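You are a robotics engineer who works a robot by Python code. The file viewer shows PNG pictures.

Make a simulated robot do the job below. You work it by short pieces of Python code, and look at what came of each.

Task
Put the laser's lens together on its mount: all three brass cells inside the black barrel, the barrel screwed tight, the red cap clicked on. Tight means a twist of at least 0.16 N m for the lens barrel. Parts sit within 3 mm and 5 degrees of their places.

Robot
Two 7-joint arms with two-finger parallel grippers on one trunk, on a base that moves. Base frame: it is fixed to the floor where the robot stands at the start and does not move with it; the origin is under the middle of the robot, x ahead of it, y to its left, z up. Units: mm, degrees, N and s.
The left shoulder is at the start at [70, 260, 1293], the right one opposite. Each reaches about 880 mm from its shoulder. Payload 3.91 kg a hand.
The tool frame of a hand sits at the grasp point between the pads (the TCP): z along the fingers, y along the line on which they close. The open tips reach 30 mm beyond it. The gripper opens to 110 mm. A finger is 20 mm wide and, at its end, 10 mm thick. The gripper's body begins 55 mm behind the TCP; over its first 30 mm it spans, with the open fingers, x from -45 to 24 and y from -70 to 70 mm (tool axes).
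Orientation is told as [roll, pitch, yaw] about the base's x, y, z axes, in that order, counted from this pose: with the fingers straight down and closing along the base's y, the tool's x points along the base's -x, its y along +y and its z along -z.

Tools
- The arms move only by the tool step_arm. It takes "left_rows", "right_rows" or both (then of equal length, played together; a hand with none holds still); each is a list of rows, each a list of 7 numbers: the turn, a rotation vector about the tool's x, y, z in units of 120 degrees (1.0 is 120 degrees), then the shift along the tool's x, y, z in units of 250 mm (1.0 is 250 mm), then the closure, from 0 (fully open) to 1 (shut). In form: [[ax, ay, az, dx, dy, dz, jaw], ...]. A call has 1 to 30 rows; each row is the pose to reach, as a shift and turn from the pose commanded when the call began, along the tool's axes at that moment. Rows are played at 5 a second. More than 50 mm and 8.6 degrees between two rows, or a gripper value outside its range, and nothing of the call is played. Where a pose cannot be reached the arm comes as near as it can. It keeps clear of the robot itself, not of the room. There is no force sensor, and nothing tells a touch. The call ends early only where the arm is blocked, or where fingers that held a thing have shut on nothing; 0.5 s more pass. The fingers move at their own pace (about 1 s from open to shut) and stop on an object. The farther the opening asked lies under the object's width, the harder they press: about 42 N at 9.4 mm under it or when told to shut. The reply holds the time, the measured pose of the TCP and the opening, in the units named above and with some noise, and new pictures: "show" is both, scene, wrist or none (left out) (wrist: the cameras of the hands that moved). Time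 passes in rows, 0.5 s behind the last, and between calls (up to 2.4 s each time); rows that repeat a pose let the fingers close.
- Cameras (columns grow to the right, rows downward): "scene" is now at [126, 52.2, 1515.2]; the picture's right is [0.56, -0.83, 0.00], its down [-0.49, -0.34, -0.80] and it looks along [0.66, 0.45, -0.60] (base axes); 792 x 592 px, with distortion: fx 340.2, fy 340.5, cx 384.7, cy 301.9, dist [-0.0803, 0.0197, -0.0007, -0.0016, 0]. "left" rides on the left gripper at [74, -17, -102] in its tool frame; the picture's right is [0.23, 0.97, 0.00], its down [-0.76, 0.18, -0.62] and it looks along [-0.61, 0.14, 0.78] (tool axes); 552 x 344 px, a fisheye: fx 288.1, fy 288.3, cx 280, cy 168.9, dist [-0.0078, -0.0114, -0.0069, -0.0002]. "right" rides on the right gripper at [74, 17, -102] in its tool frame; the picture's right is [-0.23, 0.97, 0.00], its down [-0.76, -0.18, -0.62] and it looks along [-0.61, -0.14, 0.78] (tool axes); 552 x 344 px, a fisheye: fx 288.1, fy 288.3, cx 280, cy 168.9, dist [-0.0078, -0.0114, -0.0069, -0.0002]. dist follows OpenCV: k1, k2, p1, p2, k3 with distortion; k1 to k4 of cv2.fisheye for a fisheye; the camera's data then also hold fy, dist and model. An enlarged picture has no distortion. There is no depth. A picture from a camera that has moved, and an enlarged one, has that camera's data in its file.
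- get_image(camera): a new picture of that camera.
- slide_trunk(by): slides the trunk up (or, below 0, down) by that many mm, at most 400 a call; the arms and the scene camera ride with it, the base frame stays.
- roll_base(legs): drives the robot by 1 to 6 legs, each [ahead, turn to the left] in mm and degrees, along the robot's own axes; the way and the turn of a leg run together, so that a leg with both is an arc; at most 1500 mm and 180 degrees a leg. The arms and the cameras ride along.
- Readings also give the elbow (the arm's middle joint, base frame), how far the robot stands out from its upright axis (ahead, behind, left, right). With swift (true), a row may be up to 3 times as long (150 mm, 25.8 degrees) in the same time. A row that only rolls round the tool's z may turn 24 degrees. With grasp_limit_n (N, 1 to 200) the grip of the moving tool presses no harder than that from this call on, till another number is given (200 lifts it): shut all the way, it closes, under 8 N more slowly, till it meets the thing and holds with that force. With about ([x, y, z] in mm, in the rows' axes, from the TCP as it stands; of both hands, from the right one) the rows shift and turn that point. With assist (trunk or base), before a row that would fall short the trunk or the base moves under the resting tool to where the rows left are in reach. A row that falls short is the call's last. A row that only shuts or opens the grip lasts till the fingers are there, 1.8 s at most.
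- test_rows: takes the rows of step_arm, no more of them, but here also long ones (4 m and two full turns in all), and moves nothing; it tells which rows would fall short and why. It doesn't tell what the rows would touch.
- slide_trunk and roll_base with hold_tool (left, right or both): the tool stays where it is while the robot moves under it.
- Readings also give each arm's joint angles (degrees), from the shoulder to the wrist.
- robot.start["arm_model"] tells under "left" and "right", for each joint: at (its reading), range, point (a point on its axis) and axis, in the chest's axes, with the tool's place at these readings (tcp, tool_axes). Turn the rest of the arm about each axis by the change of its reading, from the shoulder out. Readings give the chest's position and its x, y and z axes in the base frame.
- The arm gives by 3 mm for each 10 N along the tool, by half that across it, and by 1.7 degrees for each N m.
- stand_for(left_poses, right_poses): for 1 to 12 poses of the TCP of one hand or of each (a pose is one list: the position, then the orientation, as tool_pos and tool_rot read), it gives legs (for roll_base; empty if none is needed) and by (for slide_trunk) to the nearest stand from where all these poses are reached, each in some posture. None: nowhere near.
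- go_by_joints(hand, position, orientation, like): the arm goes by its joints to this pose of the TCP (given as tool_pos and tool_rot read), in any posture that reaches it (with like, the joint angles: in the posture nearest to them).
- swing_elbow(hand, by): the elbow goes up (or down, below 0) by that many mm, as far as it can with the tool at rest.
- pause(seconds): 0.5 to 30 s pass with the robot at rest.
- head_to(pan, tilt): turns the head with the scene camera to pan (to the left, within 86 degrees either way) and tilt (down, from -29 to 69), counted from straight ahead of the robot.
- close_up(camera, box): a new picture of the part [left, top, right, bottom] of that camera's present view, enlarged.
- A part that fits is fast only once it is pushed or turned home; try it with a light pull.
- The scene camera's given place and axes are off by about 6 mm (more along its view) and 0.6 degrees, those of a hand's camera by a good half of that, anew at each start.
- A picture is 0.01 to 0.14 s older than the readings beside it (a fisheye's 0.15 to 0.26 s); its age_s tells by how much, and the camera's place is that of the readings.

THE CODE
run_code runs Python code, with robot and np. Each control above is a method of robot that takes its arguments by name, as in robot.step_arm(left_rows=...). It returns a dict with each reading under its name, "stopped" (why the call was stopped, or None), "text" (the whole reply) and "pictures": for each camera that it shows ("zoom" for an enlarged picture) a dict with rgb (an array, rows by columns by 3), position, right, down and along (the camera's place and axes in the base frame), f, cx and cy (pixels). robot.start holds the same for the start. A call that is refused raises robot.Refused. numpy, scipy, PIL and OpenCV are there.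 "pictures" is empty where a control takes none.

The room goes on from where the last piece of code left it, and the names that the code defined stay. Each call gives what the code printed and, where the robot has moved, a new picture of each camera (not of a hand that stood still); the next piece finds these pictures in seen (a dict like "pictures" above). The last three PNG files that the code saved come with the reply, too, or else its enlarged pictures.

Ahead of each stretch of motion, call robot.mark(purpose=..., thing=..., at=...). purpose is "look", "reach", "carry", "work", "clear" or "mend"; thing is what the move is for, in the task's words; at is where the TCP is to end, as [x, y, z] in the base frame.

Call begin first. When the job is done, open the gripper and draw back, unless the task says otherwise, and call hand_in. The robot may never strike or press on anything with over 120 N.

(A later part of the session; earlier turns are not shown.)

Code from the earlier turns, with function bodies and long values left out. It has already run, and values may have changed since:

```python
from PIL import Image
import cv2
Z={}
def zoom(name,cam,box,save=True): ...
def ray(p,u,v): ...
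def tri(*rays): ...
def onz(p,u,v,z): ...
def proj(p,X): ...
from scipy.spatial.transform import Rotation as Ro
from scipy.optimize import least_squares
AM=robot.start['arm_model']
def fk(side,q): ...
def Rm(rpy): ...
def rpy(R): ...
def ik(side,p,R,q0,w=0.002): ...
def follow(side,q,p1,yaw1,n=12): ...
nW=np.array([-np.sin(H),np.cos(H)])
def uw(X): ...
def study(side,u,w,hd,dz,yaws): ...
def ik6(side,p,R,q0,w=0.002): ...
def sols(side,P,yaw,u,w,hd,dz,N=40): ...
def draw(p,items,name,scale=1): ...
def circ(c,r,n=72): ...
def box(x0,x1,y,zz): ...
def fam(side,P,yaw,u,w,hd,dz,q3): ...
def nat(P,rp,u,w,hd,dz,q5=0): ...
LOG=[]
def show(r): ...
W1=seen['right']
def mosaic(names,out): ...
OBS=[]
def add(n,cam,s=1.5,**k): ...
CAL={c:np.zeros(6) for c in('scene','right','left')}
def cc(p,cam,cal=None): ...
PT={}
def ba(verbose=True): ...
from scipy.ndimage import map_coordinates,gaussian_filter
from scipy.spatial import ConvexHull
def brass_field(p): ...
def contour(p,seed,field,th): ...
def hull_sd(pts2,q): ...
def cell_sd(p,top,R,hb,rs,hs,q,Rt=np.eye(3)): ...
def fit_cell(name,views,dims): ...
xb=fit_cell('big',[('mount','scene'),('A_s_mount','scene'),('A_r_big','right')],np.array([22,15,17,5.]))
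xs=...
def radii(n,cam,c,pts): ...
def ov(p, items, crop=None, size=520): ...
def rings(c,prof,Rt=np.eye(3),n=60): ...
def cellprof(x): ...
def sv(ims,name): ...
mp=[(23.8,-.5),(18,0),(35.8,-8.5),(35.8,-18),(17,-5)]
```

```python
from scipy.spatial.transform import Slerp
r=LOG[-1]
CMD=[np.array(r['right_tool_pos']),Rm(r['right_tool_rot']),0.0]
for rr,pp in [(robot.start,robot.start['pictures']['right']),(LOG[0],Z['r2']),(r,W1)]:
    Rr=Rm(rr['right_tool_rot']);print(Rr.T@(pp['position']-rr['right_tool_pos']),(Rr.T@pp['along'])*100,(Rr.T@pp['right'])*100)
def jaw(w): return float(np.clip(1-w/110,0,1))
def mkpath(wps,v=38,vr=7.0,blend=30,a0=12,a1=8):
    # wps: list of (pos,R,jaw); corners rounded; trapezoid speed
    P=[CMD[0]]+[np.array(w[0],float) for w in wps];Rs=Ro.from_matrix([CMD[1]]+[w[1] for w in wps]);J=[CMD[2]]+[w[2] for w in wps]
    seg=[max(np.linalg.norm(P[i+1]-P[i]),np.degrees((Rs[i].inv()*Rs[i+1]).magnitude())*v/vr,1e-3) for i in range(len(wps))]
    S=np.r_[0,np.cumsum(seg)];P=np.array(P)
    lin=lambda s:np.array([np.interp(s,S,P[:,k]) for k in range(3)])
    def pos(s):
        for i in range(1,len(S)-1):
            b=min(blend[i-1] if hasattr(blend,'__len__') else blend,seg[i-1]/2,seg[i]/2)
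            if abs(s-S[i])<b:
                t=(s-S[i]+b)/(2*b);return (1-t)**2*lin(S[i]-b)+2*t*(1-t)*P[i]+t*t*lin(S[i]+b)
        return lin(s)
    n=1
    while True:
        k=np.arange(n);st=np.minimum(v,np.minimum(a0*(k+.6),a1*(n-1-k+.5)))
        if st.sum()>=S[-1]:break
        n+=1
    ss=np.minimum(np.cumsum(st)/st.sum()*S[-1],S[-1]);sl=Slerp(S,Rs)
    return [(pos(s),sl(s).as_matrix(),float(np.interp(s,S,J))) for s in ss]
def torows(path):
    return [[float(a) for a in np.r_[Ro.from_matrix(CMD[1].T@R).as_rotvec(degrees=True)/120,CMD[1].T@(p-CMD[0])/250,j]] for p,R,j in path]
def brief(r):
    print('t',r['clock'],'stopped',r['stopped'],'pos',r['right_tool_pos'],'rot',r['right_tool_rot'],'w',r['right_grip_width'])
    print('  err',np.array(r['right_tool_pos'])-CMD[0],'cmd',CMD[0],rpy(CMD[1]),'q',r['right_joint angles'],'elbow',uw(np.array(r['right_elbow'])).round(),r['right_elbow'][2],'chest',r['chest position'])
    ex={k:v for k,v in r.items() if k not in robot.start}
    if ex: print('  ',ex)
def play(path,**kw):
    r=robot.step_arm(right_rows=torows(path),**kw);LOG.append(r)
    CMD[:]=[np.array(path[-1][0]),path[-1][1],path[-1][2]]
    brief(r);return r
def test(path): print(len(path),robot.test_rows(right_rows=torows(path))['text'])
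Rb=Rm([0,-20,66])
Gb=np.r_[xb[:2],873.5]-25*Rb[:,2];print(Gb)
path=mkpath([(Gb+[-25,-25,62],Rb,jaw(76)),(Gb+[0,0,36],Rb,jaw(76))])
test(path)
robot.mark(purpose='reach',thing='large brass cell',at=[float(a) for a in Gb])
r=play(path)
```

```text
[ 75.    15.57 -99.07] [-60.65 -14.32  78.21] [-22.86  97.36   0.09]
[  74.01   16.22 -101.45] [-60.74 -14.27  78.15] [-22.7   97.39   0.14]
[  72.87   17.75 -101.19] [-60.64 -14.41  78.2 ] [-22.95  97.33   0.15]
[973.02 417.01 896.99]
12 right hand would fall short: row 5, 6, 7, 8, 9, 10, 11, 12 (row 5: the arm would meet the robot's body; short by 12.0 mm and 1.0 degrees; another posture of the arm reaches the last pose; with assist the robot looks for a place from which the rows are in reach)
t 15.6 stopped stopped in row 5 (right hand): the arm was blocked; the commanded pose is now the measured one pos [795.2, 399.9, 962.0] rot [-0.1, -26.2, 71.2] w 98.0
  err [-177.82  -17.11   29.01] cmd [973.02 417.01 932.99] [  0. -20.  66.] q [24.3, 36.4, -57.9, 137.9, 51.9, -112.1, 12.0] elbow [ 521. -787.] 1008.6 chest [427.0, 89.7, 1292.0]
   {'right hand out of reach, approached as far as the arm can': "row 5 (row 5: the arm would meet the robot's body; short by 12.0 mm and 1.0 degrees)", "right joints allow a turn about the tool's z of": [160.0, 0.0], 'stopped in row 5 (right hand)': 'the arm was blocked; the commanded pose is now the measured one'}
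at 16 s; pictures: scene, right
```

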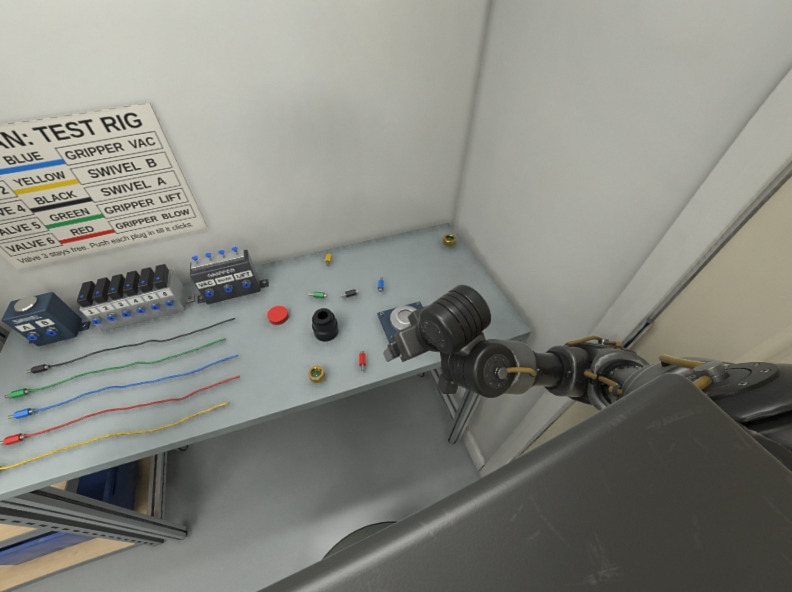

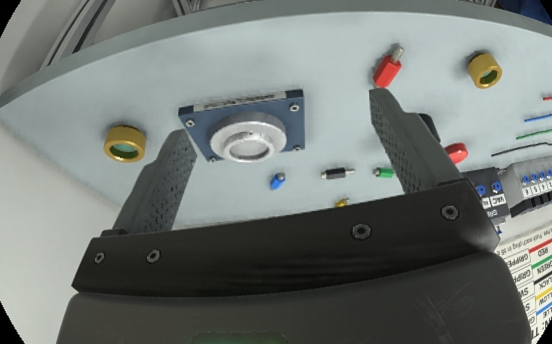

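```python
print(LOG[-1]['text'])
r=LOG[-1];CMD[:]=[np.array(r['right_tool_pos']),Rm(r['right_tool_rot']),jaw(98)]
zoom('B_r_big','right',[85,105,165,185],save=False)
zoom('B_r_mount','right',[172,65,312,205],save=False)
zoom('B_r_small','right',[455,42,515,100],save=False)
mosaic(['B_r_big','B_r_mount','B_r_small'],'m1')
z=zoom('B_s_el','scene',[540,270,760,440])
for n,(u,v) in dict(b2=(250,324),b3=(495,212),r1=(670,386),r2=(625,335),f=(692,412),d1=(703,412),d2=(790,522)).items(): print(n,uw(onz(cc(Z['fl'],'scene'),u,v,0)))
```

```text
clock: 15.6
left_tool_pos: [164.1, 599.2, 1113.0]
left_tool_rot: [0.0, 0.0, 69.0]
left_grip_width: 109.6
left_joint angles: [-28.7, 126.6, 19.9, 129.4, -59.0, 15.6, 149.3]
left_elbow: [-16.4, 481.3, 1485.3]
right_tool_pos: [795.2, 399.9, 962.0]
right_tool_rot: [-0.1, -26.2, 71.2]
right_grip_width: 98.0
right_joint angles: [24.3, 36.4, -57.9, 137.9, 51.9, -112.1, 12.0]
right_elbow: [935.9, 124.8, 1008.6]
right hand out of reach, approached as far as the arm can: row 5 (row 5: the arm would meet the robot's body; short by 12.0 mm and 1.0 degrees)
right joints allow a turn about the tool's z of: [160.0, 0.0]
trunk travel left (down, up): [-802.0, 138.0]
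robot x, y, heading: [429.7, 86.5, 68.8]
stands out: [447.0, 284.0, 641.0, 542.0]
chest position: [427.0, 89.7, 1292.0]
chest axes: [[0.3597, 0.9331, 0.0001], [-0.9331, 0.3597, -0.0001], [-0.0001, -0.0001, 1.0]]
head pan, tilt: [-24.0, 49.9]
stopped in row 5 (right hand): the arm was blocked; the commanded pose is now the measured one
b2 [1140.03 -182.61]
b3 [1131.41 -772.76]
r1 [ 607.47 -842.68]
r2 [ 734.08 -835.99]
f [ 548.79 -844.3 ]
d1 [ 538.5  -862.14]
d2 [ 326.9  -857.49]
at 16 s; pictures: m1.png, B_s_el.png
```

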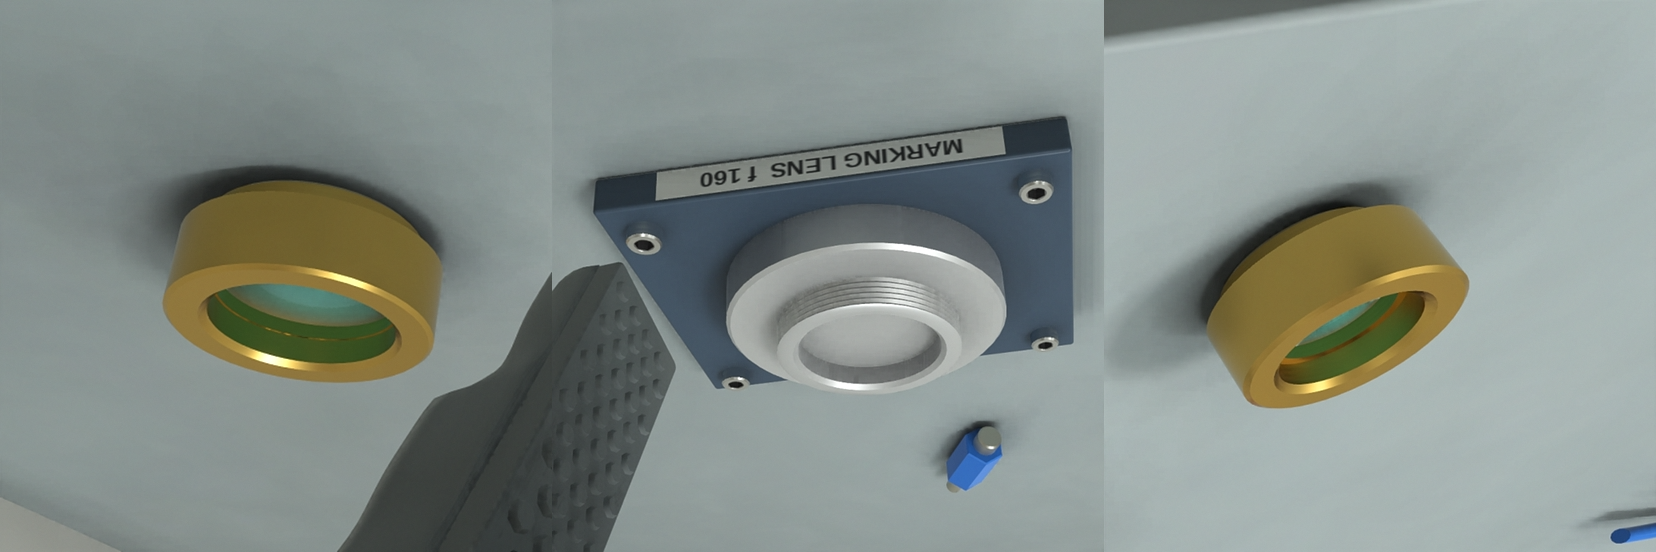

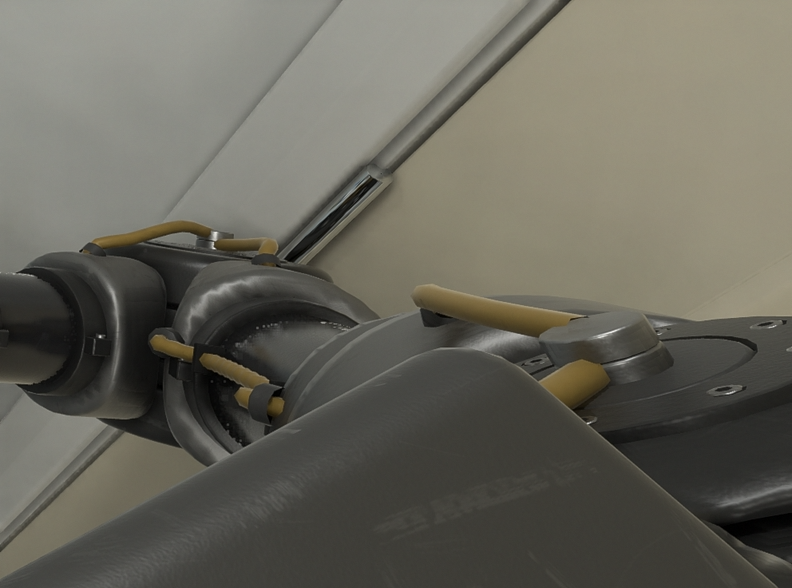

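```python
def chest(r=None):
    r=r or LOG[-1];return np.array(r['chest position']),np.array(r['chest axes']).T
RG=np.array(AM['right']['range'])+[3,-3]
def jac(q):
    p,R,_=fk('right',q);J=np.zeros((6,7))
    for i in range(7):
        d=q.copy();d[i]+=0.01;p2,R2,_=fk('right',d)
        J[:,i]=np.r_[p2-p,200*Ro.from_matrix(R2@R.T).as_rotvec()]/0.01
    return p,R,J
q=np.array(LOG[-1]['right_joint angles']);c,Rc=chest()
print(Rc@fk('right',q)[0]+c, Rc@fk('right',q)[2][3]+c)
for k in range(100):
    p,R,J=jac(q);n=np.linalg.svd(J)[2][-1];n*=-np.sign(n[4]);q=q+n*1.2
    if k%10==9: el=Rc@fk('right',q)[2][3]+c;print(q.round(1),uw(el).round(),el[2].round())
def sim(path,q=None,dz=0,c=None,Rc=None,verbose=True):
    if c is None: c,Rc=chest()
    c=c+[0,0,dz];q=np.array(LOG[-1]['right_joint angles'] if q is None else q,float);out=[]
    for P,R,_ in path:
        pt=Rc.T@(P-c);Rt=Rc.T@R
        for it in range(14):
            p,Rq,J=jac(q);e=np.r_[pt-p,200*Ro.from_matrix(Rt@Rq.T).as_rotvec()]
            if np.linalg.norm(e)<0.1:break
            e1=e*min(1,12/np.linalg.norm(e))
            dq=J.T@np.linalg.solve(J@J.T+1e-3*np.eye(6),e1)
            bad=((q+dq<RG[:,0])|(q+dq>RG[:,1]))
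            if bad.any():
                J2=J*~bad;dq=J2.T@np.linalg.solve(J2@J2.T+1e-2*np.eye(6),e1)
            q=np.clip(q+dq,RG[:,0],RG[:,1])
        el=Rc@fk('right',q)[2][3]+c;out.append(np.r_[q,uw(el),el[2],np.linalg.norm(e)])
    out=np.array(out)
    if verbose: print('sim end',out[-1].round(1),'| min q6',out[:,5].min().round(),'min elbow w',out[:,8].min().round(),'min q4',out[:,3].min().round(),'max err',out[:,10].max().round(1))
    return out
print(sim(path,q=LOG[-2]['right_joint angles']).round(0))
```

```text
[795.6  401.19 962.11] [ 937.75  124.98 1007.07]
[  19.4   33.3  -49.8  137.8   45.3 -112.5   11.2] [ 502. -775.] 988.0
[  15.    29.5  -41.9  137.7   38.5 -112.9   10.2] [ 483. -757.] 970.0
[  11.2   25.   -34.3  137.6   31.3 -113.2    9.3] [ 464. -734.] 953.0
[   8.    19.9  -27.1  137.5   23.9 -113.5    8.2] [ 446. -707.] 939.0
[   5.6   14.4  -20.2  137.4   16.3 -113.7    7.1] [ 430. -677.] 927.0
[   3.8    8.5  -13.5  137.4    8.6 -113.9    6. ] [ 417. -643.] 920.0
[   2.6    2.4   -7.   137.4    0.7 -113.9    4.8] [ 408. -606.] 916.0
[   2.2   -3.9   -0.6  137.4   -7.2 -113.9    3.7] [ 402. -569.] 916.0
[   2.4  -10.1    5.8  137.4  -15.1 -113.8    2.5] [ 400. -531.] 921.0
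[   3.3  -16.3   12.4  137.5  -22.9 -113.6    1.4] [ 401. -495.] 929.0
sim end [  16.9   -0.3   23.4  114.4    0.1 -111.1  -20.7  496.1 -597.4  938.1    0. ] | min q6 -112.0 min elbow w -830.0 min q4 114.0 max err 17.7
[[   7.   13.  -33.  139.    1. -112.   29.  436. -662.  926.    1.]
 [  13.   22.  -42.  139.   17. -112.   27.  471. -712.  948.    0.]
 [  17.   28.  -47.  139.   31. -112.   20.  490. -747.  968.    0.]
 [  26.   37.  -60.  138.   55. -112.   11.  529. -793. 1014.    0.]
 [  40.   44.  -80.  136.   81. -112.    2.  572. -823. 1073.    2.]
 [  31.   45.  -66.  134.   81. -112.   -9.  540. -830. 1052.   10.]
 [  24.   44.  -53.  130.   81. -112.  -18.  514. -829. 1034.   18.]
 [  11.   -2.   21.  126.    0. -112.  -19.  459. -585.  926.   17.]
 [  15.   -5.   27.  121.   -8. -112.  -18.  481. -569.  934.   12.]
 [  16.   -1.   23.  118.    0. -112.  -20.  488. -595.  935.    4.]
 [  17.   -0.   23.  115.    0. -112.  -21.  495. -597.  938.    0.]
 [  17.   -0.   23.  114.    0. -111.  -21.  496. -597.  938.    0.]]
at 16 s; pictures: none, as the robot has not moved
```

```python
pth=[(CMD[0]-[0,0,d],CMD[1],0) for d in np.linspace(0,135,10)]
print(sim(pth).round(0))
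pth=[(CMD[0],Rm([0,-26.2-d,71.2]),0) for d in np.linspace(0,12,5)]
print(sim(pth).round(0))
pth=[(CMD[0]+np.r_[nW*d,0],CMD[1],0) for d in np.linspace(0,60,5)]
print(sim(pth).round(0))
```

```text
sim end [   2.4   16.1  -38.8  118.2   75.1  -87.5  -35.8  405.4 -681.3  924.4    0. ] | min q6 -112.0 min elbow w -790.0 min q4 118.0 max err 0.1
[[  24.   37.  -58.  138.   51. -112.   13.  522. -790. 1008.    0.]
 [  22.   36.  -58.  136.   53. -109.   11.  513. -789. 1002.    0.]
 [  21.   36.  -58.  135.   54. -106.    9.  503. -787.  996.    0.]
 [  19.   35.  -58.  133.   56. -104.    7.  494. -784.  990.    0.]
 [  17.   34.  -58.  131.   59. -101.    3.  485. -779.  983.    0.]
 [  15.   33.  -57.  129.   61.  -99.   -1.  474. -772.  974.    0.]
 [  12.   31.  -55.  126.   65.  -96.   -6.  462. -761.  965.    0.]
 [  10.   28.  -52.  124.   68.  -94.  -13.  448. -745.  953.    0.]
 [   6.   23.  -47.  121.   72.  -91.  -23.  430. -721.  940.    0.]
 [   2.   16.  -39.  118.   75.  -87.  -36.  405. -681.  924.    0.]]
sim end [  16.2   40.3  -54.5  141.    32.9  -95.7   29.1  479.6 -814.5 1004.1    0. ] | min q6 -112.0 min elbow w -815.0 min q4 138.0 max err 0.1
[[  24.   36.  -58.  138.   51. -112.   12.  521. -790. 1007.    0.]
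 [  23.   38.  -59.  139.   49. -108.   16.  515. -797. 1008.    0.]
 [  22.   39.  -60.  140.   46. -104.   20.  509. -805. 1011.    0.]
 [  22.   41.  -61.  141.   43.  -99.   25.  503. -815. 1016.    0.]
 [  16.   40.  -54.  141.   33.  -96.   29.  480. -815. 1004.    0.]]
sim end [  61.4   31.4 -111.6  135.6   81.  -112.    27.8  663.7 -745.8 1120.5    1.4] | min q6 -112.0 min elbow w -791.0 min q4 136.0 max err 1.4
[[  24.   37.  -58.  138.   51. -112.   13.  522. -790. 1008.    0.]
 [  32.   38.  -69.  138.   56. -112.   17.  552. -791. 1028.    0.]
 [  42.   37.  -84.  137.   63. -112.   21.  591. -786. 1057.    0.]
 [  55.   35. -102.  136.   75. -112.   25.  637. -768. 1098.    0.]
 [  61.   31. -112.  136.   81. -112.   28.  664. -746. 1120.    1.]]
at 16 s; pictures: none, as the robot has not moved
```

```python
robot.mark(purpose='mend',thing='right elbow away from the door frame',at=[float(a) for a in CMD[0]])
r=robot.slide_trunk(by=60,hold_tool='right');LOG.append(r);brief(r)
q=np.array(r['right_joint angles']);c,Rc=chest()
for k in range(100):
    p,R,J=jac(q);n=np.linalg.svd(J)[2][-1];n*=-np.sign(n[4]);q=q+n*1.2
    if k%10==9: el=Rc@fk('right',q)[2][3]+c;print(q.round(1),uw(el).round(),el[2].round())
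```

```text
t 17.2 stopped None pos [794.6, 402.4, 962.6] rot [0.1, -26.1, 71.2] w 98.0
  err [-0.6  2.5  0.6] cmd [795.2 399.9 962. ] [ -0.1 -26.2  71.2] q [16.9, 33.7, -57.4, 130.5, 59.5, -101.3, 2.2] elbow [ 485. -777.] 1041.0 chest [427.5, 90.4, 1352.2]
[  12.3   31.   -49.7  130.6   52.1 -101.2    2.6] [ 465. -765.] 1028.0
[   8.2   27.7  -42.2  130.6   44.3 -101.     3. ] [ 444. -749.] 1014.0
[   4.7   23.8  -34.9  130.6   36.3 -100.9    3.4] [ 425. -730.] 1002.0
[   1.7   19.4  -28.   130.7   28.1 -100.8    3.9] [ 407. -707.] 991.0
[  -0.7   14.7  -21.3  130.7   19.7 -100.8    4.4] [ 391. -681.] 983.0
[  -2.5    9.6  -14.9  130.7   11.1 -100.7    4.9] [ 378. -653.] 977.0
[  -3.6    4.3   -8.6  130.7    2.4 -100.7    5.4] [ 368. -622.] 973.0
[  -4.1   -1.1   -2.4  130.7   -6.3 -100.7    5.9] [ 362. -590.] 973.0
[  -4.1   -6.5    3.7  130.7  -15.  -100.8    6.4] [ 360. -558.] 975.0
[  -3.4  -11.9   10.   130.7  -23.7 -100.8    6.9] [ 362. -526.] 980.0
at 17 s; pictures: scene, left
```

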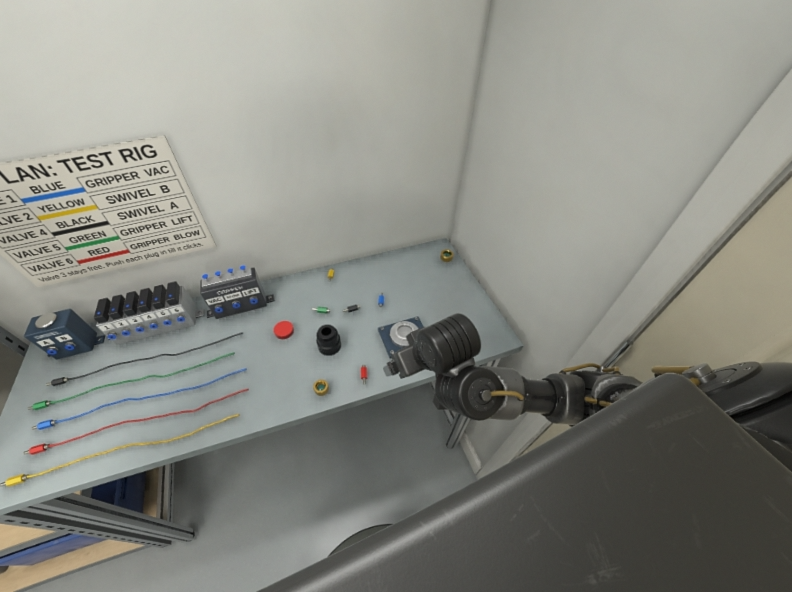

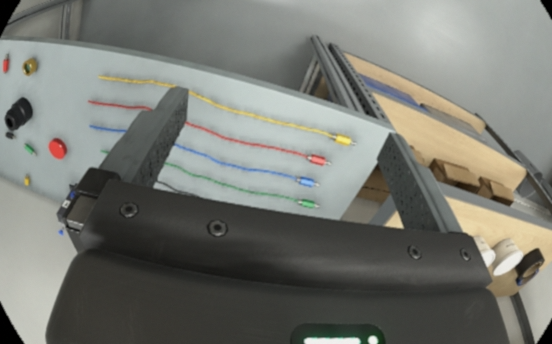

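```python
r=robot.swing_elbow(hand='right',by=-67);LOG.append(r);brief(r)
CMD[:]=[np.array(r['right_tool_pos']),Rm(r['right_tool_rot']),jaw(98)]
add('B_r_big','right',big=(301,326))
add('B_r_mount','right',FL=(1037-552,193),FR=(644-552,245),BL=(1045-552,345),BR=(736-552,384),mount=(870-552,350),blue=(989-552,439),cFL=(1071-552,150),cFR=(594-552,212),cBL=(1073-552,342),cBR=(716-552,389))
add('B_r_small','right',small=(1357-1104,338))
ba()
M=PT['mount'].copy()
def simwp(wps,**k):
    p=mkpath(wps);o=sim(p,**k);return p,o
for tilt in (20,25):
  for dz in (0,75):
    Rb=Rm([0,-tilt,66]);Rmid=Rm([0,-25,25])
    G=lambda c,z,R:np.r_[c[:2],z]-25*R[:,2]
    print(tilt,dz)
    p,o=simwp([(G(xb,915,Rb),Rb,0),(G(xb,873,Rb),Rb,0),(G(xb,920,Rb),Rb,0),(G(M,920,Rb),Rb,0),(G(M,896,Rb),Rb,0),(G(M,950,Rb),Rb,0)],dz=dz)
```

```text
t 18.7 stopped None pos [796.7, 401.2, 962.1] rot [0.6, -26.2, 71.0] w 98.0
  err [1.5 1.3 0.1] cmd [795.2 399.9 962. ] [ -0.1 -26.2  71.2] q [-1.9, 11.3, -17.3, 130.8, 16.1, -100.7, 2.8] elbow [ 381. -664.] 979.3 chest [427.4, 90.2, 1352.1]
scene [ 0.65 -0.11  0.74  6.25  4.41 -8.52] [0.14 0.06 0.16 1.93 2.21 2.57]
right [ 0.12 -0.67  0.29  2.65  1.08 -3.42] [0.19 0.12 0.08 1.27 1.33 1.68]
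left [-0.12 -0.47  0.2  -3.49 -0.85  1.7 ] [0.21 0.36 0.15 3.13 1.9  2.56]
BL [849.94 543.63 873.71] [1.38 1.97 2.1 ] [ 860.28 -527.11]
BR [933.23 502.91 872.82] [1.7  2.23 2.41] [ 860.04 -619.82]
FL [816.92 478.45 874.64] [1.33 1.99 2.06] [ 787.22 -525.88]
FR [900.65 438.05 873.37] [2.21 2.42 2.62] [ 787.45 -618.85]
barrel [730.19 605.04 921.1 ] [1.37 1.81 1.9 ] [ 863.22 -392.57]
big [978.82 416.63 880.07] [2.01 2.16 2.32] [ 802.33 -698.52]
blue [904.9  603.78 866.26] [1.56 2.16 2.29] [ 938.4  -550.28]
cBL [845.74 554.77 869.68] [1.38 1.97 2.13] [ 868.47 -518.47]
cBR [944.69 506.45 868.85] [1.75 2.27 2.45] [ 868.22 -628.59]
cFL [805.25 474.21 870.81] [1.32 1.97 2.07] [ 778.31 -517.23]
cFR [905.57 427.38 867.96] [2.46 2.48 2.87] [ 780.01 -627.94]
cap [677.56 721.82 873.83] [1.48 1.93 2.05] [ 945.28 -294.21]
mid [1181.22  596.27  879.12] [3.66 3.36 3.84] [1052.34 -802.12]
mount [875.47 491.03 888.19] [1.29 2.06 2.09] [ 824.12 -573.05]
small [641.31 524.97 883.33] [1.16 1.43 1.62] [ 752.37 -347.59]
rms 0.6482186877455596
('A_r_mount', 'right', 'cFR', 53, 219, 1.5) [-0.66 -1.77]
('A_l', 'left', 'cap', 419, 433, 1.5) [-0.17  2.06]
('B_r_big', 'right', 'big', 301, 326, 1.5) [2.21 0.47]
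20 0
sim end [  15.9    9.8  -13.5  111.4   26.7 -107.1   -8.6  495.1 -644.9 1000.6    0. ] | min q6 -107.0 min elbow w -660.0 min q4 105.0 max err 0.1
20 75
sim end [  10.6    3.7   -7.6  102.6   24.5  -93.3  -13.6  460.5 -610.4 1061.4    0. ] | min q6 -93.0 min elbow w -621.0 min q4 94.0 max err 0.1
25 0
sim end [  13.4   10.6  -14.9  113.9   29.8 -101.8   -9.8  479.7 -650.6  995.8    0. ] | min q6 -102.0 min elbow w -660.0 min q4 107.0 max err 0.1
25 75
sim end [   8.     2.2   -7.   104.7   28.1  -87.5  -18.   443.2 -602.6 1056.8    0.1] | min q6 -88.0 min elbow w -620.0 min q4 96.0 max err 0.1
at 19 s; pictures: scene
```

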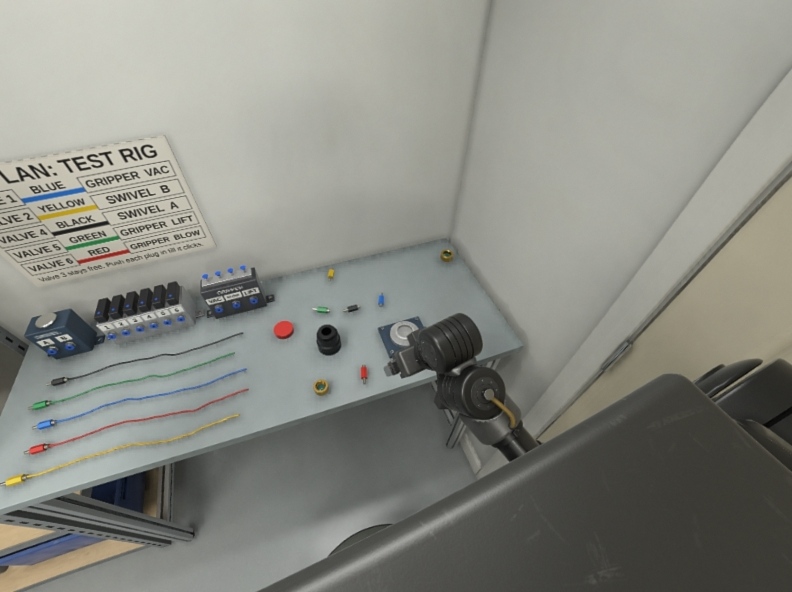

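```python
OBS[:]=[o for o in OBS if not o[0].startswith('B_')]
zoom('C_r_big','right',[85,105,165,185],save=False)
zoom('C_r_mount','right',[172,65,312,205],save=False)
zoom('C_r_small','right',[455,42,515,100],save=False)
mosaic(['C_r_big','C_r_mount','C_r_small'],'m1')
def camtcp(p):
    Rct=np.c_[[-0.2286,0.9735,0.0],[-0.7615,-0.1788,-0.623],[-0.6065,-0.1424,0.7822]]
    R=np.c_[p['right'],p['down'],p['along']]@Rct.T;R=Ro.from_matrix(R).as_matrix()
    return p['position']-R@[74,17,-102],rpy(R)
print(camtcp(Z['B_r_big']),camtcp(Z['C_r_big']))
```

```text
(array([795.47, 400.46, 961.94]), array([ -0.04, -26.14,  71.25])) (array([794.8 , 401.36, 962.27]), array([  0.5 , -26.12,  71.17]))
at 19 s; pictures: m1.png
```

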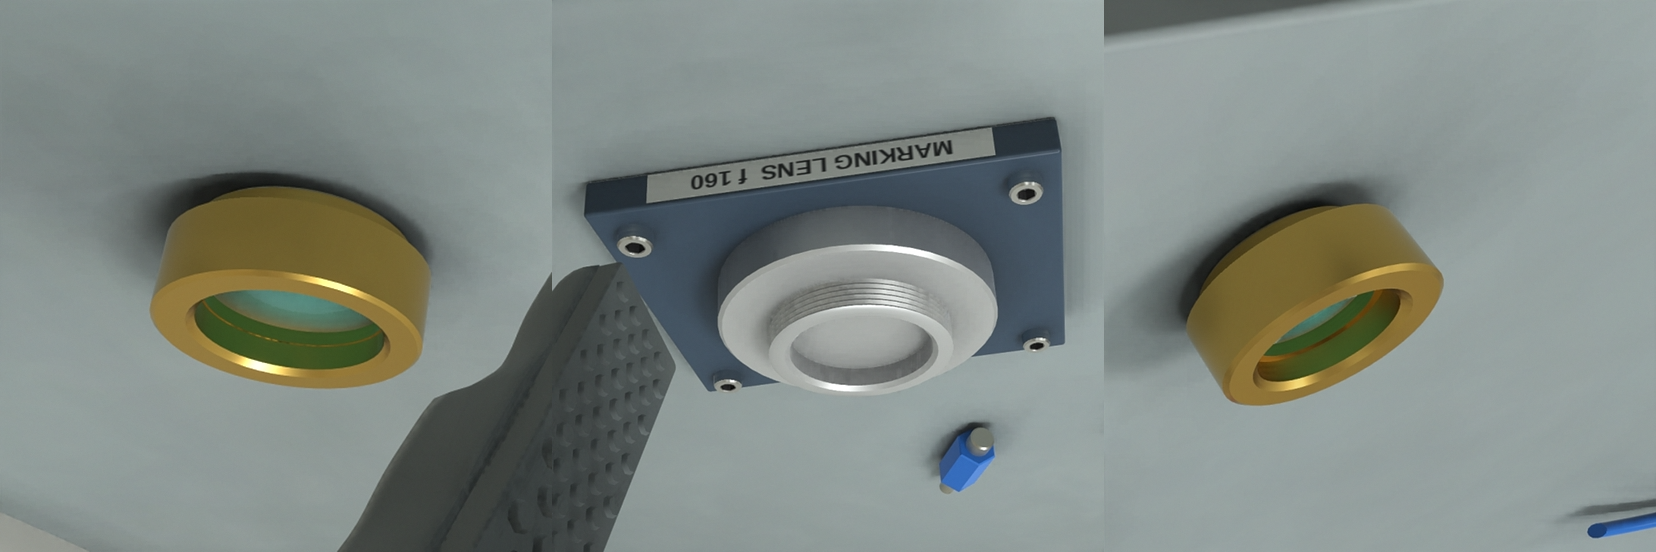

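```python
add('B_r_big','right',big=(301,326))
add('B_r_mount','right',FL=(1037-552,193),FR=(644-552,245),BL=(1045-552,345),BR=(736-552,384),mount=(870-552,350),blue=(989-552,439),cFL=(1071-552,150),cFR=(594-552,212),cBL=(1073-552,342),cBR=(716-552,389))
add('B_r_small','right',small=(1357-1104,338))
add('C_r_big','right',big=(289,332))
add('C_r_mount','right',FL=(1026-552,194),FR=(635-552,247),BL=(1036-552,346),BR=(728-552,386),mount=(861-552,351),blue=(981-552,440),cFL=(1061-552,151),cFR=(584-552,214),cBL=(1064-552,343),cBR=(708-552,391))
add('C_r_small','right',small=(1334-1104,336))
PRE={'mount','barrel','far','r1','r2','l1'}
def key(n): return tuple(np.r_[Z[n]['position'],Z[n]['along']].round(3))
def shift(p,d,rv,piv=None):
    R=Ro.from_rotvec(np.radians(rv)).as_matrix();q=dict(p)
    piv=p['position'] if piv is None else piv
    q['position']=piv+R@(p['position']-piv)+d
    for k in('right','down','along'): q[k]=R@p[k]
    return q
VP={};BS=np.zeros(3)
def cam_of(n,cam,cal=None,vp=None,bs=None):
    vp=VP if vp is None else vp;bs=BS if bs is None else bs
    p=cc(Z[n],cam,cal)
    if key(n) in vp: p=shift(p,vp[key(n)][:3],vp[key(n)][3:])
    if n in PRE: p=shift(p,[bs[0],bs[1],0],[0,0,bs[2]],np.array([427,90,0]))
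    return p
def ba(verbose=True):
    global BS
    names=sorted({o[2] for o in OBS});keys=sorted({key(o[0]) for o in OBS});nk=len(keys)
    for n in names:
        if n not in PT: PT[n]=tri(*[ray(cam_of(o[0],o[1]),o[3],o[4]) for o in OBS if o[2]==n])[0]
    x0=np.r_[CAL['scene'],CAL['right'],CAL['left'],BS,np.concatenate([VP.get(k,np.zeros(6)) for k in keys]),np.concatenate([PT[n] for n in names])]
    m=21+6*nk
    sg=np.array([.4]*3+[4,4,7]+([.25]*3+[2.,2.,3.5])*2+[5,5,.4]+[.5,.5,.5,.06,.06,.06]*nk)
    def f(x):
        cal=dict(scene=x[:6],right=x[6:12],left=x[12:18]);P=dict(zip(names,x[m:].reshape(-1,3)));vp=dict(zip(keys,x[21:m].reshape(-1,6)))
        C={};res=[]
        for n,cam,a,u,v,s in OBS:
            if n not in C: C[n]=cam_of(n,cam,cal,vp,x[18:21])
            res.append((proj(C[n],P[a])[0]-[u,v])/s)
        return np.r_[np.concatenate(res),x[:m]/sg]
    s=least_squares(f,x0,loss='soft_l1',f_scale=2,x_scale='jac')
    x=s.x;CAL.update(scene=x[:6],right=x[6:12],left=x[12:18]);PT.update(zip(names,x[m:].reshape(-1,3)));BS=x[18:21];VP.update(zip(keys,x[21:m].reshape(-1,6)))
    sd=np.sqrt(np.diag(np.linalg.inv(s.jac.T@s.jac)))
    if verbose:
        for i,c in enumerate(CAL): print(c,CAL[c],sd[6*i:6*i+6])
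        print('base',BS,sd[18:21])
        for i,n in enumerate(names): print(n,PT[n],sd[m+3*i:m+3+3*i],uw(PT[n]))
        rr=s.fun[:-m].reshape(-1,2);print('rms',np.sqrt((rr**2).mean()))
        for o,e in zip(OBS,rr):
            if np.abs(e).max()>1.5: print(o,e)
        for k in keys: print(np.array(k[:3]),VP[k])
ba()
# finger tips as a check of the hand camera: inner near corners of the tips
p=cc(Z['C_r_mount'],'right');tp,tr=camtcp(Z['C_r_mount']);Rt=Rm(tr)
for (u,v) in [(623-552,263),(676-552,365)]:
    o,d=ray(p,u,v);o=Rt.T@(o-tp);d=Rt.T@d;print('tip',o+d*(-49-o[1])/d[1],o+d*(30-o[2])/d[2])
p=cc(Z['A_r_small'],'right');tp,tr=camtcp(Z['A_r_small']);Rt=Rm(tr)
for (u,v) in [(667-552,349)]:
    o,d=ray(p,u,v);o=Rt.T@(o-tp);d=Rt.T@d;print('tip',o+d*(55-o[1])/d[1],o+d*(30-o[2])/d[2])
```

```text
scene [ 0.39 -0.09  0.29  1.71 -0.93 -4.76] [0.17 0.18 0.16 2.57 2.53 2.98]
right [ 0.05 -0.19  0.05  2.68  0.94  1.18] [0.16 0.15 0.11 1.62 1.49 1.77]
left [-0.1  -0.22 -0.02 -1.55 -0.51  2.27] [0.19 0.21 0.15 1.86 1.59 2.16]
base [-0.15 -0.69  0.02] [1.67 1.64 0.1 ]
BL [849.57 548.39 872.53] [1.76 2.02 2.02] [ 864.4 -524.7]
BR [932.3  507.83 872.37] [2.13 2.15 2.21] [ 864.05 -616.83]
FL [817.81 483.78 872.77] [1.7  1.95 1.99] [ 792.41 -524.35]
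FR [900.88 443.31 872.38] [2.3  2.15 2.29] [ 792.28 -616.75]
barrel [729.5  609.52 919.17] [1.64 1.96 1.88] [ 866.94 -389.99]
big [979.37 422.63 879.01] [2.47 2.07 2.21] [ 807.97 -696.39]
blue [903.49 608.35 865.28] [1.95 2.24 2.11] [ 941.9  -547.02]
cBL [845.24 559.43 868.42] [1.75 2.03 2.02] [ 872.44 -515.98]
cBR [943.55 511.3  868.58] [2.2  2.18 2.24] [ 872.09 -625.44]
cFL [806.07 479.54 868.99] [1.66 1.93 1.98] [ 783.46 -515.65]
cFR [905.52 432.4  867.32] [2.41 2.14 2.38] [ 784.5  -625.69]
cap [675.8  725.29 871.67] [1.75 2.2  2.04] [ 947.63 -291.11]
mid [1178.99  602.11  878.44] [4.33 3.12 3.31] [1056.62 -797.56]
mount [875.51 496.2  887.07] [1.82 1.99 2.01] [ 828.78 -570.83]
small [641.45 529.07 881.35] [1.5  1.64 1.74] [ 756.12 -345.92]
rms 0.388979449295874
[ 126.    52.2 1515.2] [-0.05  0.08  0.08  0.03 -0.01  0.01]
[ 154.6  524.2 1214.6] [ 0.01  0.06  0.02  0.02 -0.    0.  ]
[ 283.4 -144.1 1016.4] [ 0.09 -0.08 -0.02 -0.01  0.   -0.03]
[ 307.1  411.8 1215. ] [-0.04 -0.1  -0.07 -0.01  0.01 -0.01]
[ 431.8   21.2 1266.8] [-0.    0.08  0.01  0.01 -0.01  0.02]
[ 502.2  193.6 1495. ] [ 0.07 -0.11 -0.05 -0.02 -0.   -0.  ]
[ 663.1  304.9 1017.1] [-0.04 -0.86 -0.28 -0.06 -0.   -0.  ]
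[ 743.5  300.5 1020.9] [ 0.26  0.74  0.02  0.03  0.01 -0.02]
[ 743.6  301.1 1021.4] [-0.3   0.11  0.3   0.02  0.01  0.01]
tip [  9.9  -49.    28.96] [  9.41 -49.54  30.  ]
tip [ -8.73 -49.    28.99] [ -9.35 -49.53  30.  ]
tip [11.25 55.   26.01] [ 9.35 56.12 30.  ]
at 19 s; pictures: none, as the robot has not moved
```

```python
def safe(path,wmin=-735):
    o=sim(path);t=robot.test_rows(right_rows=torows(path))['text'];print(len(path),'rows;',t)
    return o[:,10].max()<0.6 and o[:,8].min()>wmin and o[:,5].min()>-111.5 and 'short' not in t
def go(wps,kw={},**k):
    path=mkpath(wps,**k)
    if not safe(path): raise RuntimeError('not played')
    r=play(path,**kw)
    if r['stopped']: raise RuntimeError(r['stopped'])
    return r
Rb=Rm([0,-22,66])
Gb=G(PT['big'],874.5,Rb)
robot.mark(purpose='reach',thing='large brass cell',at=[float(a) for a in Gb])
r=go([(Gb+[-20,-12,55],Rb,jaw(76)),(Gb+[0,0,30],Rb,jaw(76))])
def zat(name,cam,X,rad,p=None):
    p=p or robot.get_image(camera=cam)['pictures'][cam]
    pc=cc(p,cam);X=np.array(X,float)
    q=proj(pc,np.vstack([circ(X+[0,0,rad*.45],rad),circ(X-[0,0,rad*.45],rad)]));h,w=p['rgb'].shape[:2]
    b=np.r_[np.maximum(q.min(0),0),np.minimum(q.max(0),[w,h])]
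    return zoom(name,cam,[int(a) for a in b],save=False)
zat('D_r_big','right',PT['big']-[0,0,9],30)
zoom('D_r_all','right',[170,60,400,230],save=False)
zat('D_r_mount','right',PT['mount']-[0,0,12],62)
mosaic(['D_r_big','D_r_all','D_r_mount'],'m1')
```

```text
sim end [  10.7    2.6   14.1  107.9   29.7  -98.3  -40.1  460.5 -614.9  986.5    0.1] | min q6 -104.0 min elbow w -660.0 min q4 108.0 max err 0.1
9 rows; right hand would fall short: row 3, 4, 5, 6, 7, 8 (row 3: the arm would meet the robot's body; short by 25.0 mm and 1.0 degrees; another posture of the arm reaches the last pose; with assist the robot looks for a place from which the rows are in reach)
Traceback (most recent call last):
  File "code30", line 13, in <module>
    r=go([(Gb+[-20,-12,55],Rb,jaw(76)),(Gb+[0,0,30],Rb,jaw(76))])
  File "code30", line 6, in go
    if not safe(path): raise RuntimeError('not played')
                       ^^^^^^^^^^^^^^^^^^^^^^^^^^^^^^^^
RuntimeError: not played
at 19 s; pictures: scene
```

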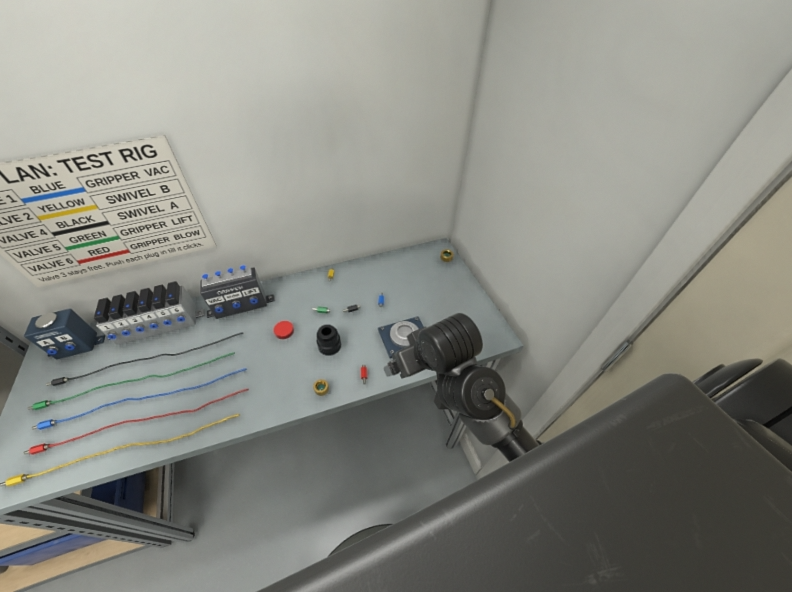

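```python
for yaw in (30,20):
    Rb=Rm([0,-22,yaw]);Gb=G(PT['big'],874.5,Rb);M=PT['mount'].copy()
    path=mkpath([(Gb+[-20,-12,55],Rb,jaw(76)),(Gb+[0,0,30],Rb,jaw(76))]);print(yaw,safe(path))
    print(sim(path,verbose=False).round(0))
    path=path[1::2]+[(Gb,Rb,.3),(Gb+[0,0,45],Rb,.3),(G(M,920,Rb),Rb,.3),(G(M,897,Rb),Rb,.3),(G(M,940,Rb),Rb,.3)];print(safe(path))
```

```text
sim end [   9.2   18.2   -7.3  107.5   20.5  -99.6   26.4  456.6 -705.3 1000.9    0. ] | min q6 -105.0 min elbow w -719.0 min q4 107.0 max err 0.1
11 rows; every row is in reach
30 True
[[  -2.   12.  -17.  130.   16. -101.    4.  383. -665.  979.    0.]
 [  -1.   13.  -16.  130.   16. -101.    7.  388. -670.  980.    0.]
 [   0.   14.  -15.  128.   16. -102.   11.  397. -679.  983.    0.]
 [   2.   16.  -14.  126.   17. -102.   16.  408. -689.  987.    0.]
 [   3.   17.  -13.  123.   18. -103.   20.  419. -699.  991.    0.]
 [   5.   19.  -12.  120.   18. -104.   24.  431. -707.  995.    0.]
 [   7.   20.  -11.  117.   19. -105.   28.  443. -715. 1000.    0.]
 [   8.   21.  -11.  114.   20. -105.   31.  452. -719. 1004.    0.]
 [   9.   19.   -9.  111.   20. -102.   28.  454. -712. 1003.    0.]
 [   9.   18.   -8.  108.   21. -100.   27.  456. -707. 1001.    0.]
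 [   9.   18.   -7.  107.   21. -100.   26.  457. -705. 1001.    0.]]
sim end [  21.5   17.9  -29.5  107.    17.4 -109.2   48.7  526.1 -686.7 1022.6    0.1] | min q6 -109.0 min elbow w -719.0 min q4 102.0 max err 0.1
10 rows; every row is in reach
True
sim end [  11.1   21.2  -12.1  106.1   18.5 -102.2   42.   468.  -720.7 1009.4    0. ] | min q6 -107.0 min elbow w -731.0 min q4 106.0 max err 0.1
13 rows; every row is in reach
20 True
[[  -2.   12.  -17.  131.   16. -101.    4.  383. -665.  979.    0.]
 [  -1.   13.  -17.  130.   16. -101.    8.  388. -671.  981.    0.]
 [  -0.   14.  -17.  129.   15. -102.   13.  396. -681.  983.    0.]
 [   1.   16.  -16.  127.   15. -102.   19.  406. -692.  987.    0.]
 [   3.   18.  -16.  125.   15. -103.   25.  416. -702.  991.    0.]
 [   4.   19.  -16.  123.   15. -104.   30.  426. -710.  995.    0.]
 [   6.   21.  -15.  121.   16. -105.   35.  437. -718. 1000.    0.]
 [   8.   22.  -15.  118.   17. -106.   39.  447. -724. 1005.    0.]
 [   9.   23.  -15.  115.   17. -107.   43.  457. -729. 1009.    0.]
 [  11.   23.  -15.  112.   18. -107.   46.  465. -731. 1012.    0.]
 [  11.   22.  -13.  109.   18. -105.   44.  466. -726. 1011.    0.]
 [  11.   21.  -12.  107.   19. -103.   42.  468. -722. 1010.    0.]
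 [  11.   21.  -12.  106.   19. -102.   42.  468. -721. 1009.    0.]]
sim end [  21.5   14.2  -23.5  105.     1.  -111.8   67.5  527.2 -665.6 1018.2    0. ] | min q6 -112.0 min elbow w -731.0 min q4 100.0 max err 0.1
11 rows; every row is in reach
False
at 19 s; pictures: scene
```

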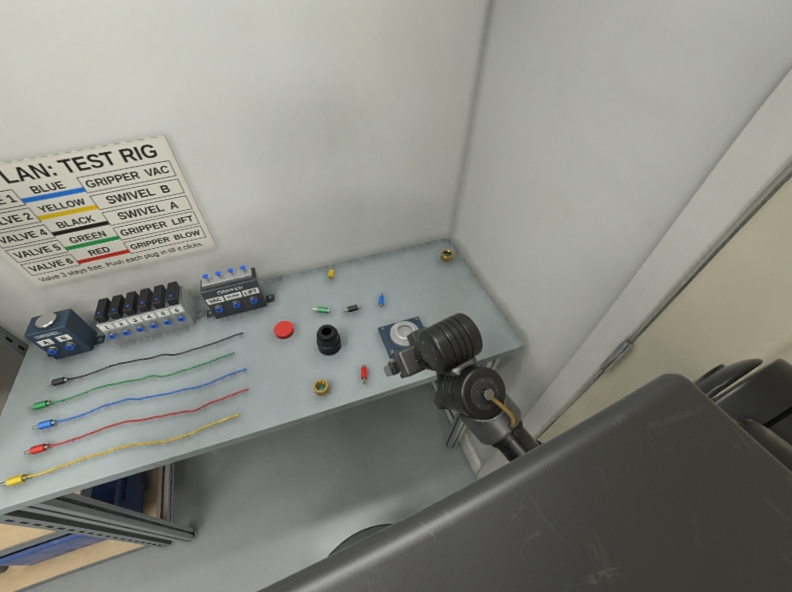

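```python
Rb=Rm([0,-25,33])
Gb=G(PT['big'],875,Rb)
robot.mark(purpose='reach',thing='large brass cell',at=[float(a) for a in Gb])
r=go([(Gb+[-20,-12,50],Rb,jaw(76)),(Gb+[0,0,28],Rb,jaw(76))])
def zat(name,cam,X,rad,p=None):
    p=p or robot.get_image(camera=cam)['pictures'][cam]
    pc=cc(p,cam);X=np.array(X,float)
    q=proj(pc,np.vstack([circ(X+[0,0,rad*.45],rad),circ(X-[0,0,rad*.45],rad)]));h,w=p['rgb'].shape[:2]
    b=np.r_[np.maximum(q.min(0),0),np.minimum(q.max(0),[w,h])]
    return zoom(name,cam,[int(a) for a in b],save=False)
zat('D_r_big','right',PT['big']-[0,0,9],30)
zoom('D_r_all','right',[170,60,400,230],save=False)
zat('D_r_mount','right',PT['mount']-[0,0,12],50)
print(camtcp(Z['D_r_big']))
mosaic(['D_r_big','D_r_all','D_r_mount'],'m1')
```

```text
sim end [   7.3   18.6   -7.7  108.9   20.   -95.9   25.1  444.9 -708.8  999.     0. ] | min q6 -101.0 min elbow w -725.0 min q4 109.0 max err 0.1
11 rows; every row is in reach
t 21.2 stopped None pos [970.0, 418.0, 928.6] rot [-0.1, -24.8, 33.1] w 76.2
  err [-0.5   1.13  2.94] cmd [970.5  416.87 925.66] [  0. -25.  33.] q [7.5, 18.7, -7.7, 109.0, 19.4, -96.3, 25.7] elbow [ 446. -709.] 998.1 chest [427.5, 90.1, 1352.1]
   {"right joints allow a turn about the tool's z of": [170.0, -250.0]}
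(array([969.16, 417.18, 927.33]), array([ -0.19, -25.08,  33.16]))
at 21 s; pictures: scene, right, m1.png
```

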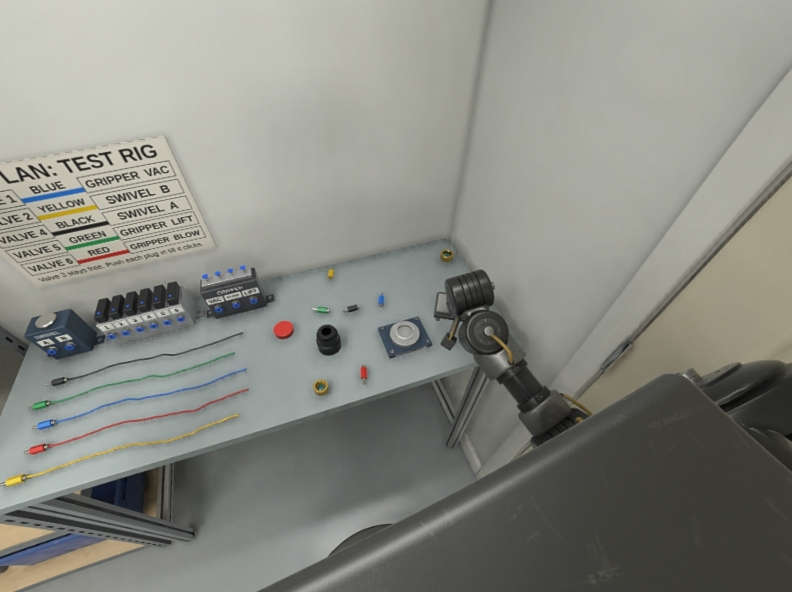

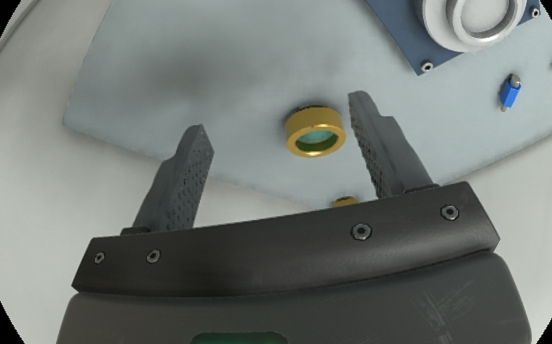

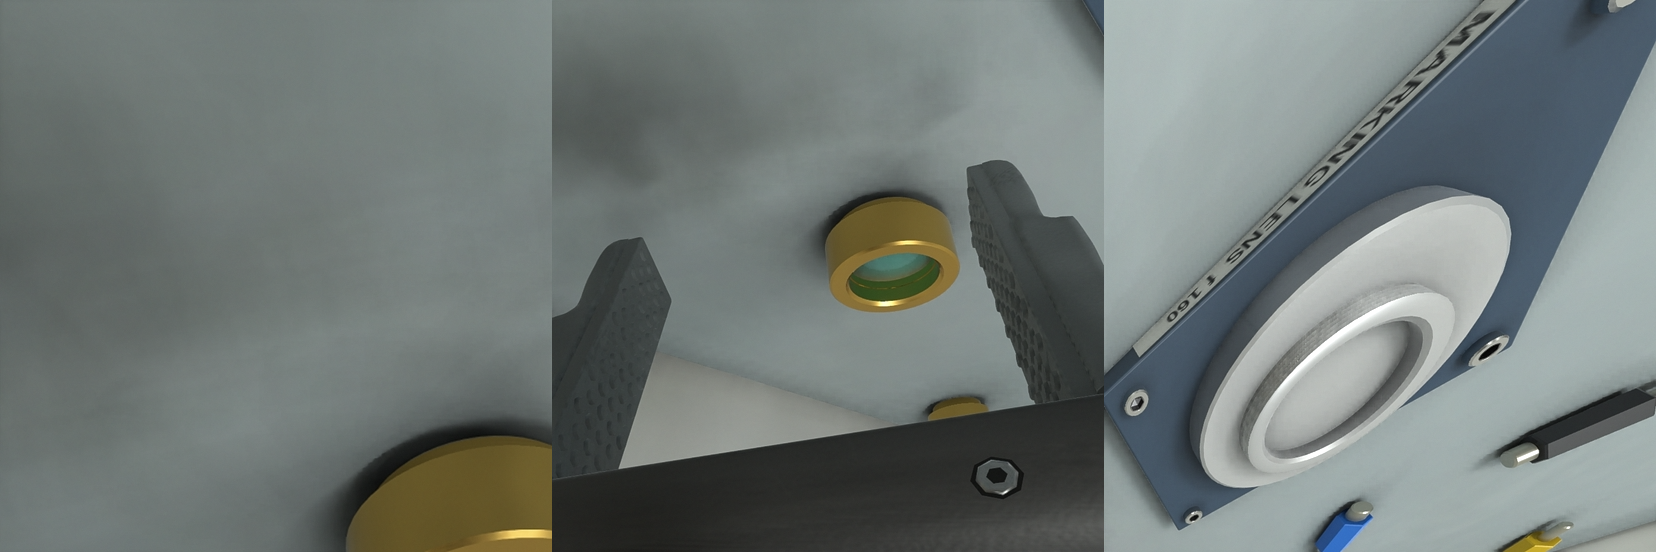

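```python
p=cc(Z['D_r_all'],'right');print('big now',onz(p,895-552,277,879),'was',PT['big'],proj(p,PT['big']),proj(p,PT['mid']))
p=cc(Z['D_r_mount'],'right')
for n in('FR','BR','BL','mount','blue'): print(n,proj(p,PT[n])+[1104,0])
zoom('D_r_big','right',[275,90,355,170],save=False)
z=zoom('D_s','scene',[370,260,500,370])
mosaic(['D_r_big'],'m1')
```

```text
big now [1020.1   472.95  879.  ] was [979.37 422.63 879.01] [[242.83 169.11]] [[408.07 436.08]]
FR [[1135.26  403.11]]
BR [[1192.69  516.57]]
BL [[1486.99  349.78]]
mount [[1331.15  400.79]]
blue [[1358.69  508.6 ]]
at 21 s; pictures: D_s.png, m1.png
```

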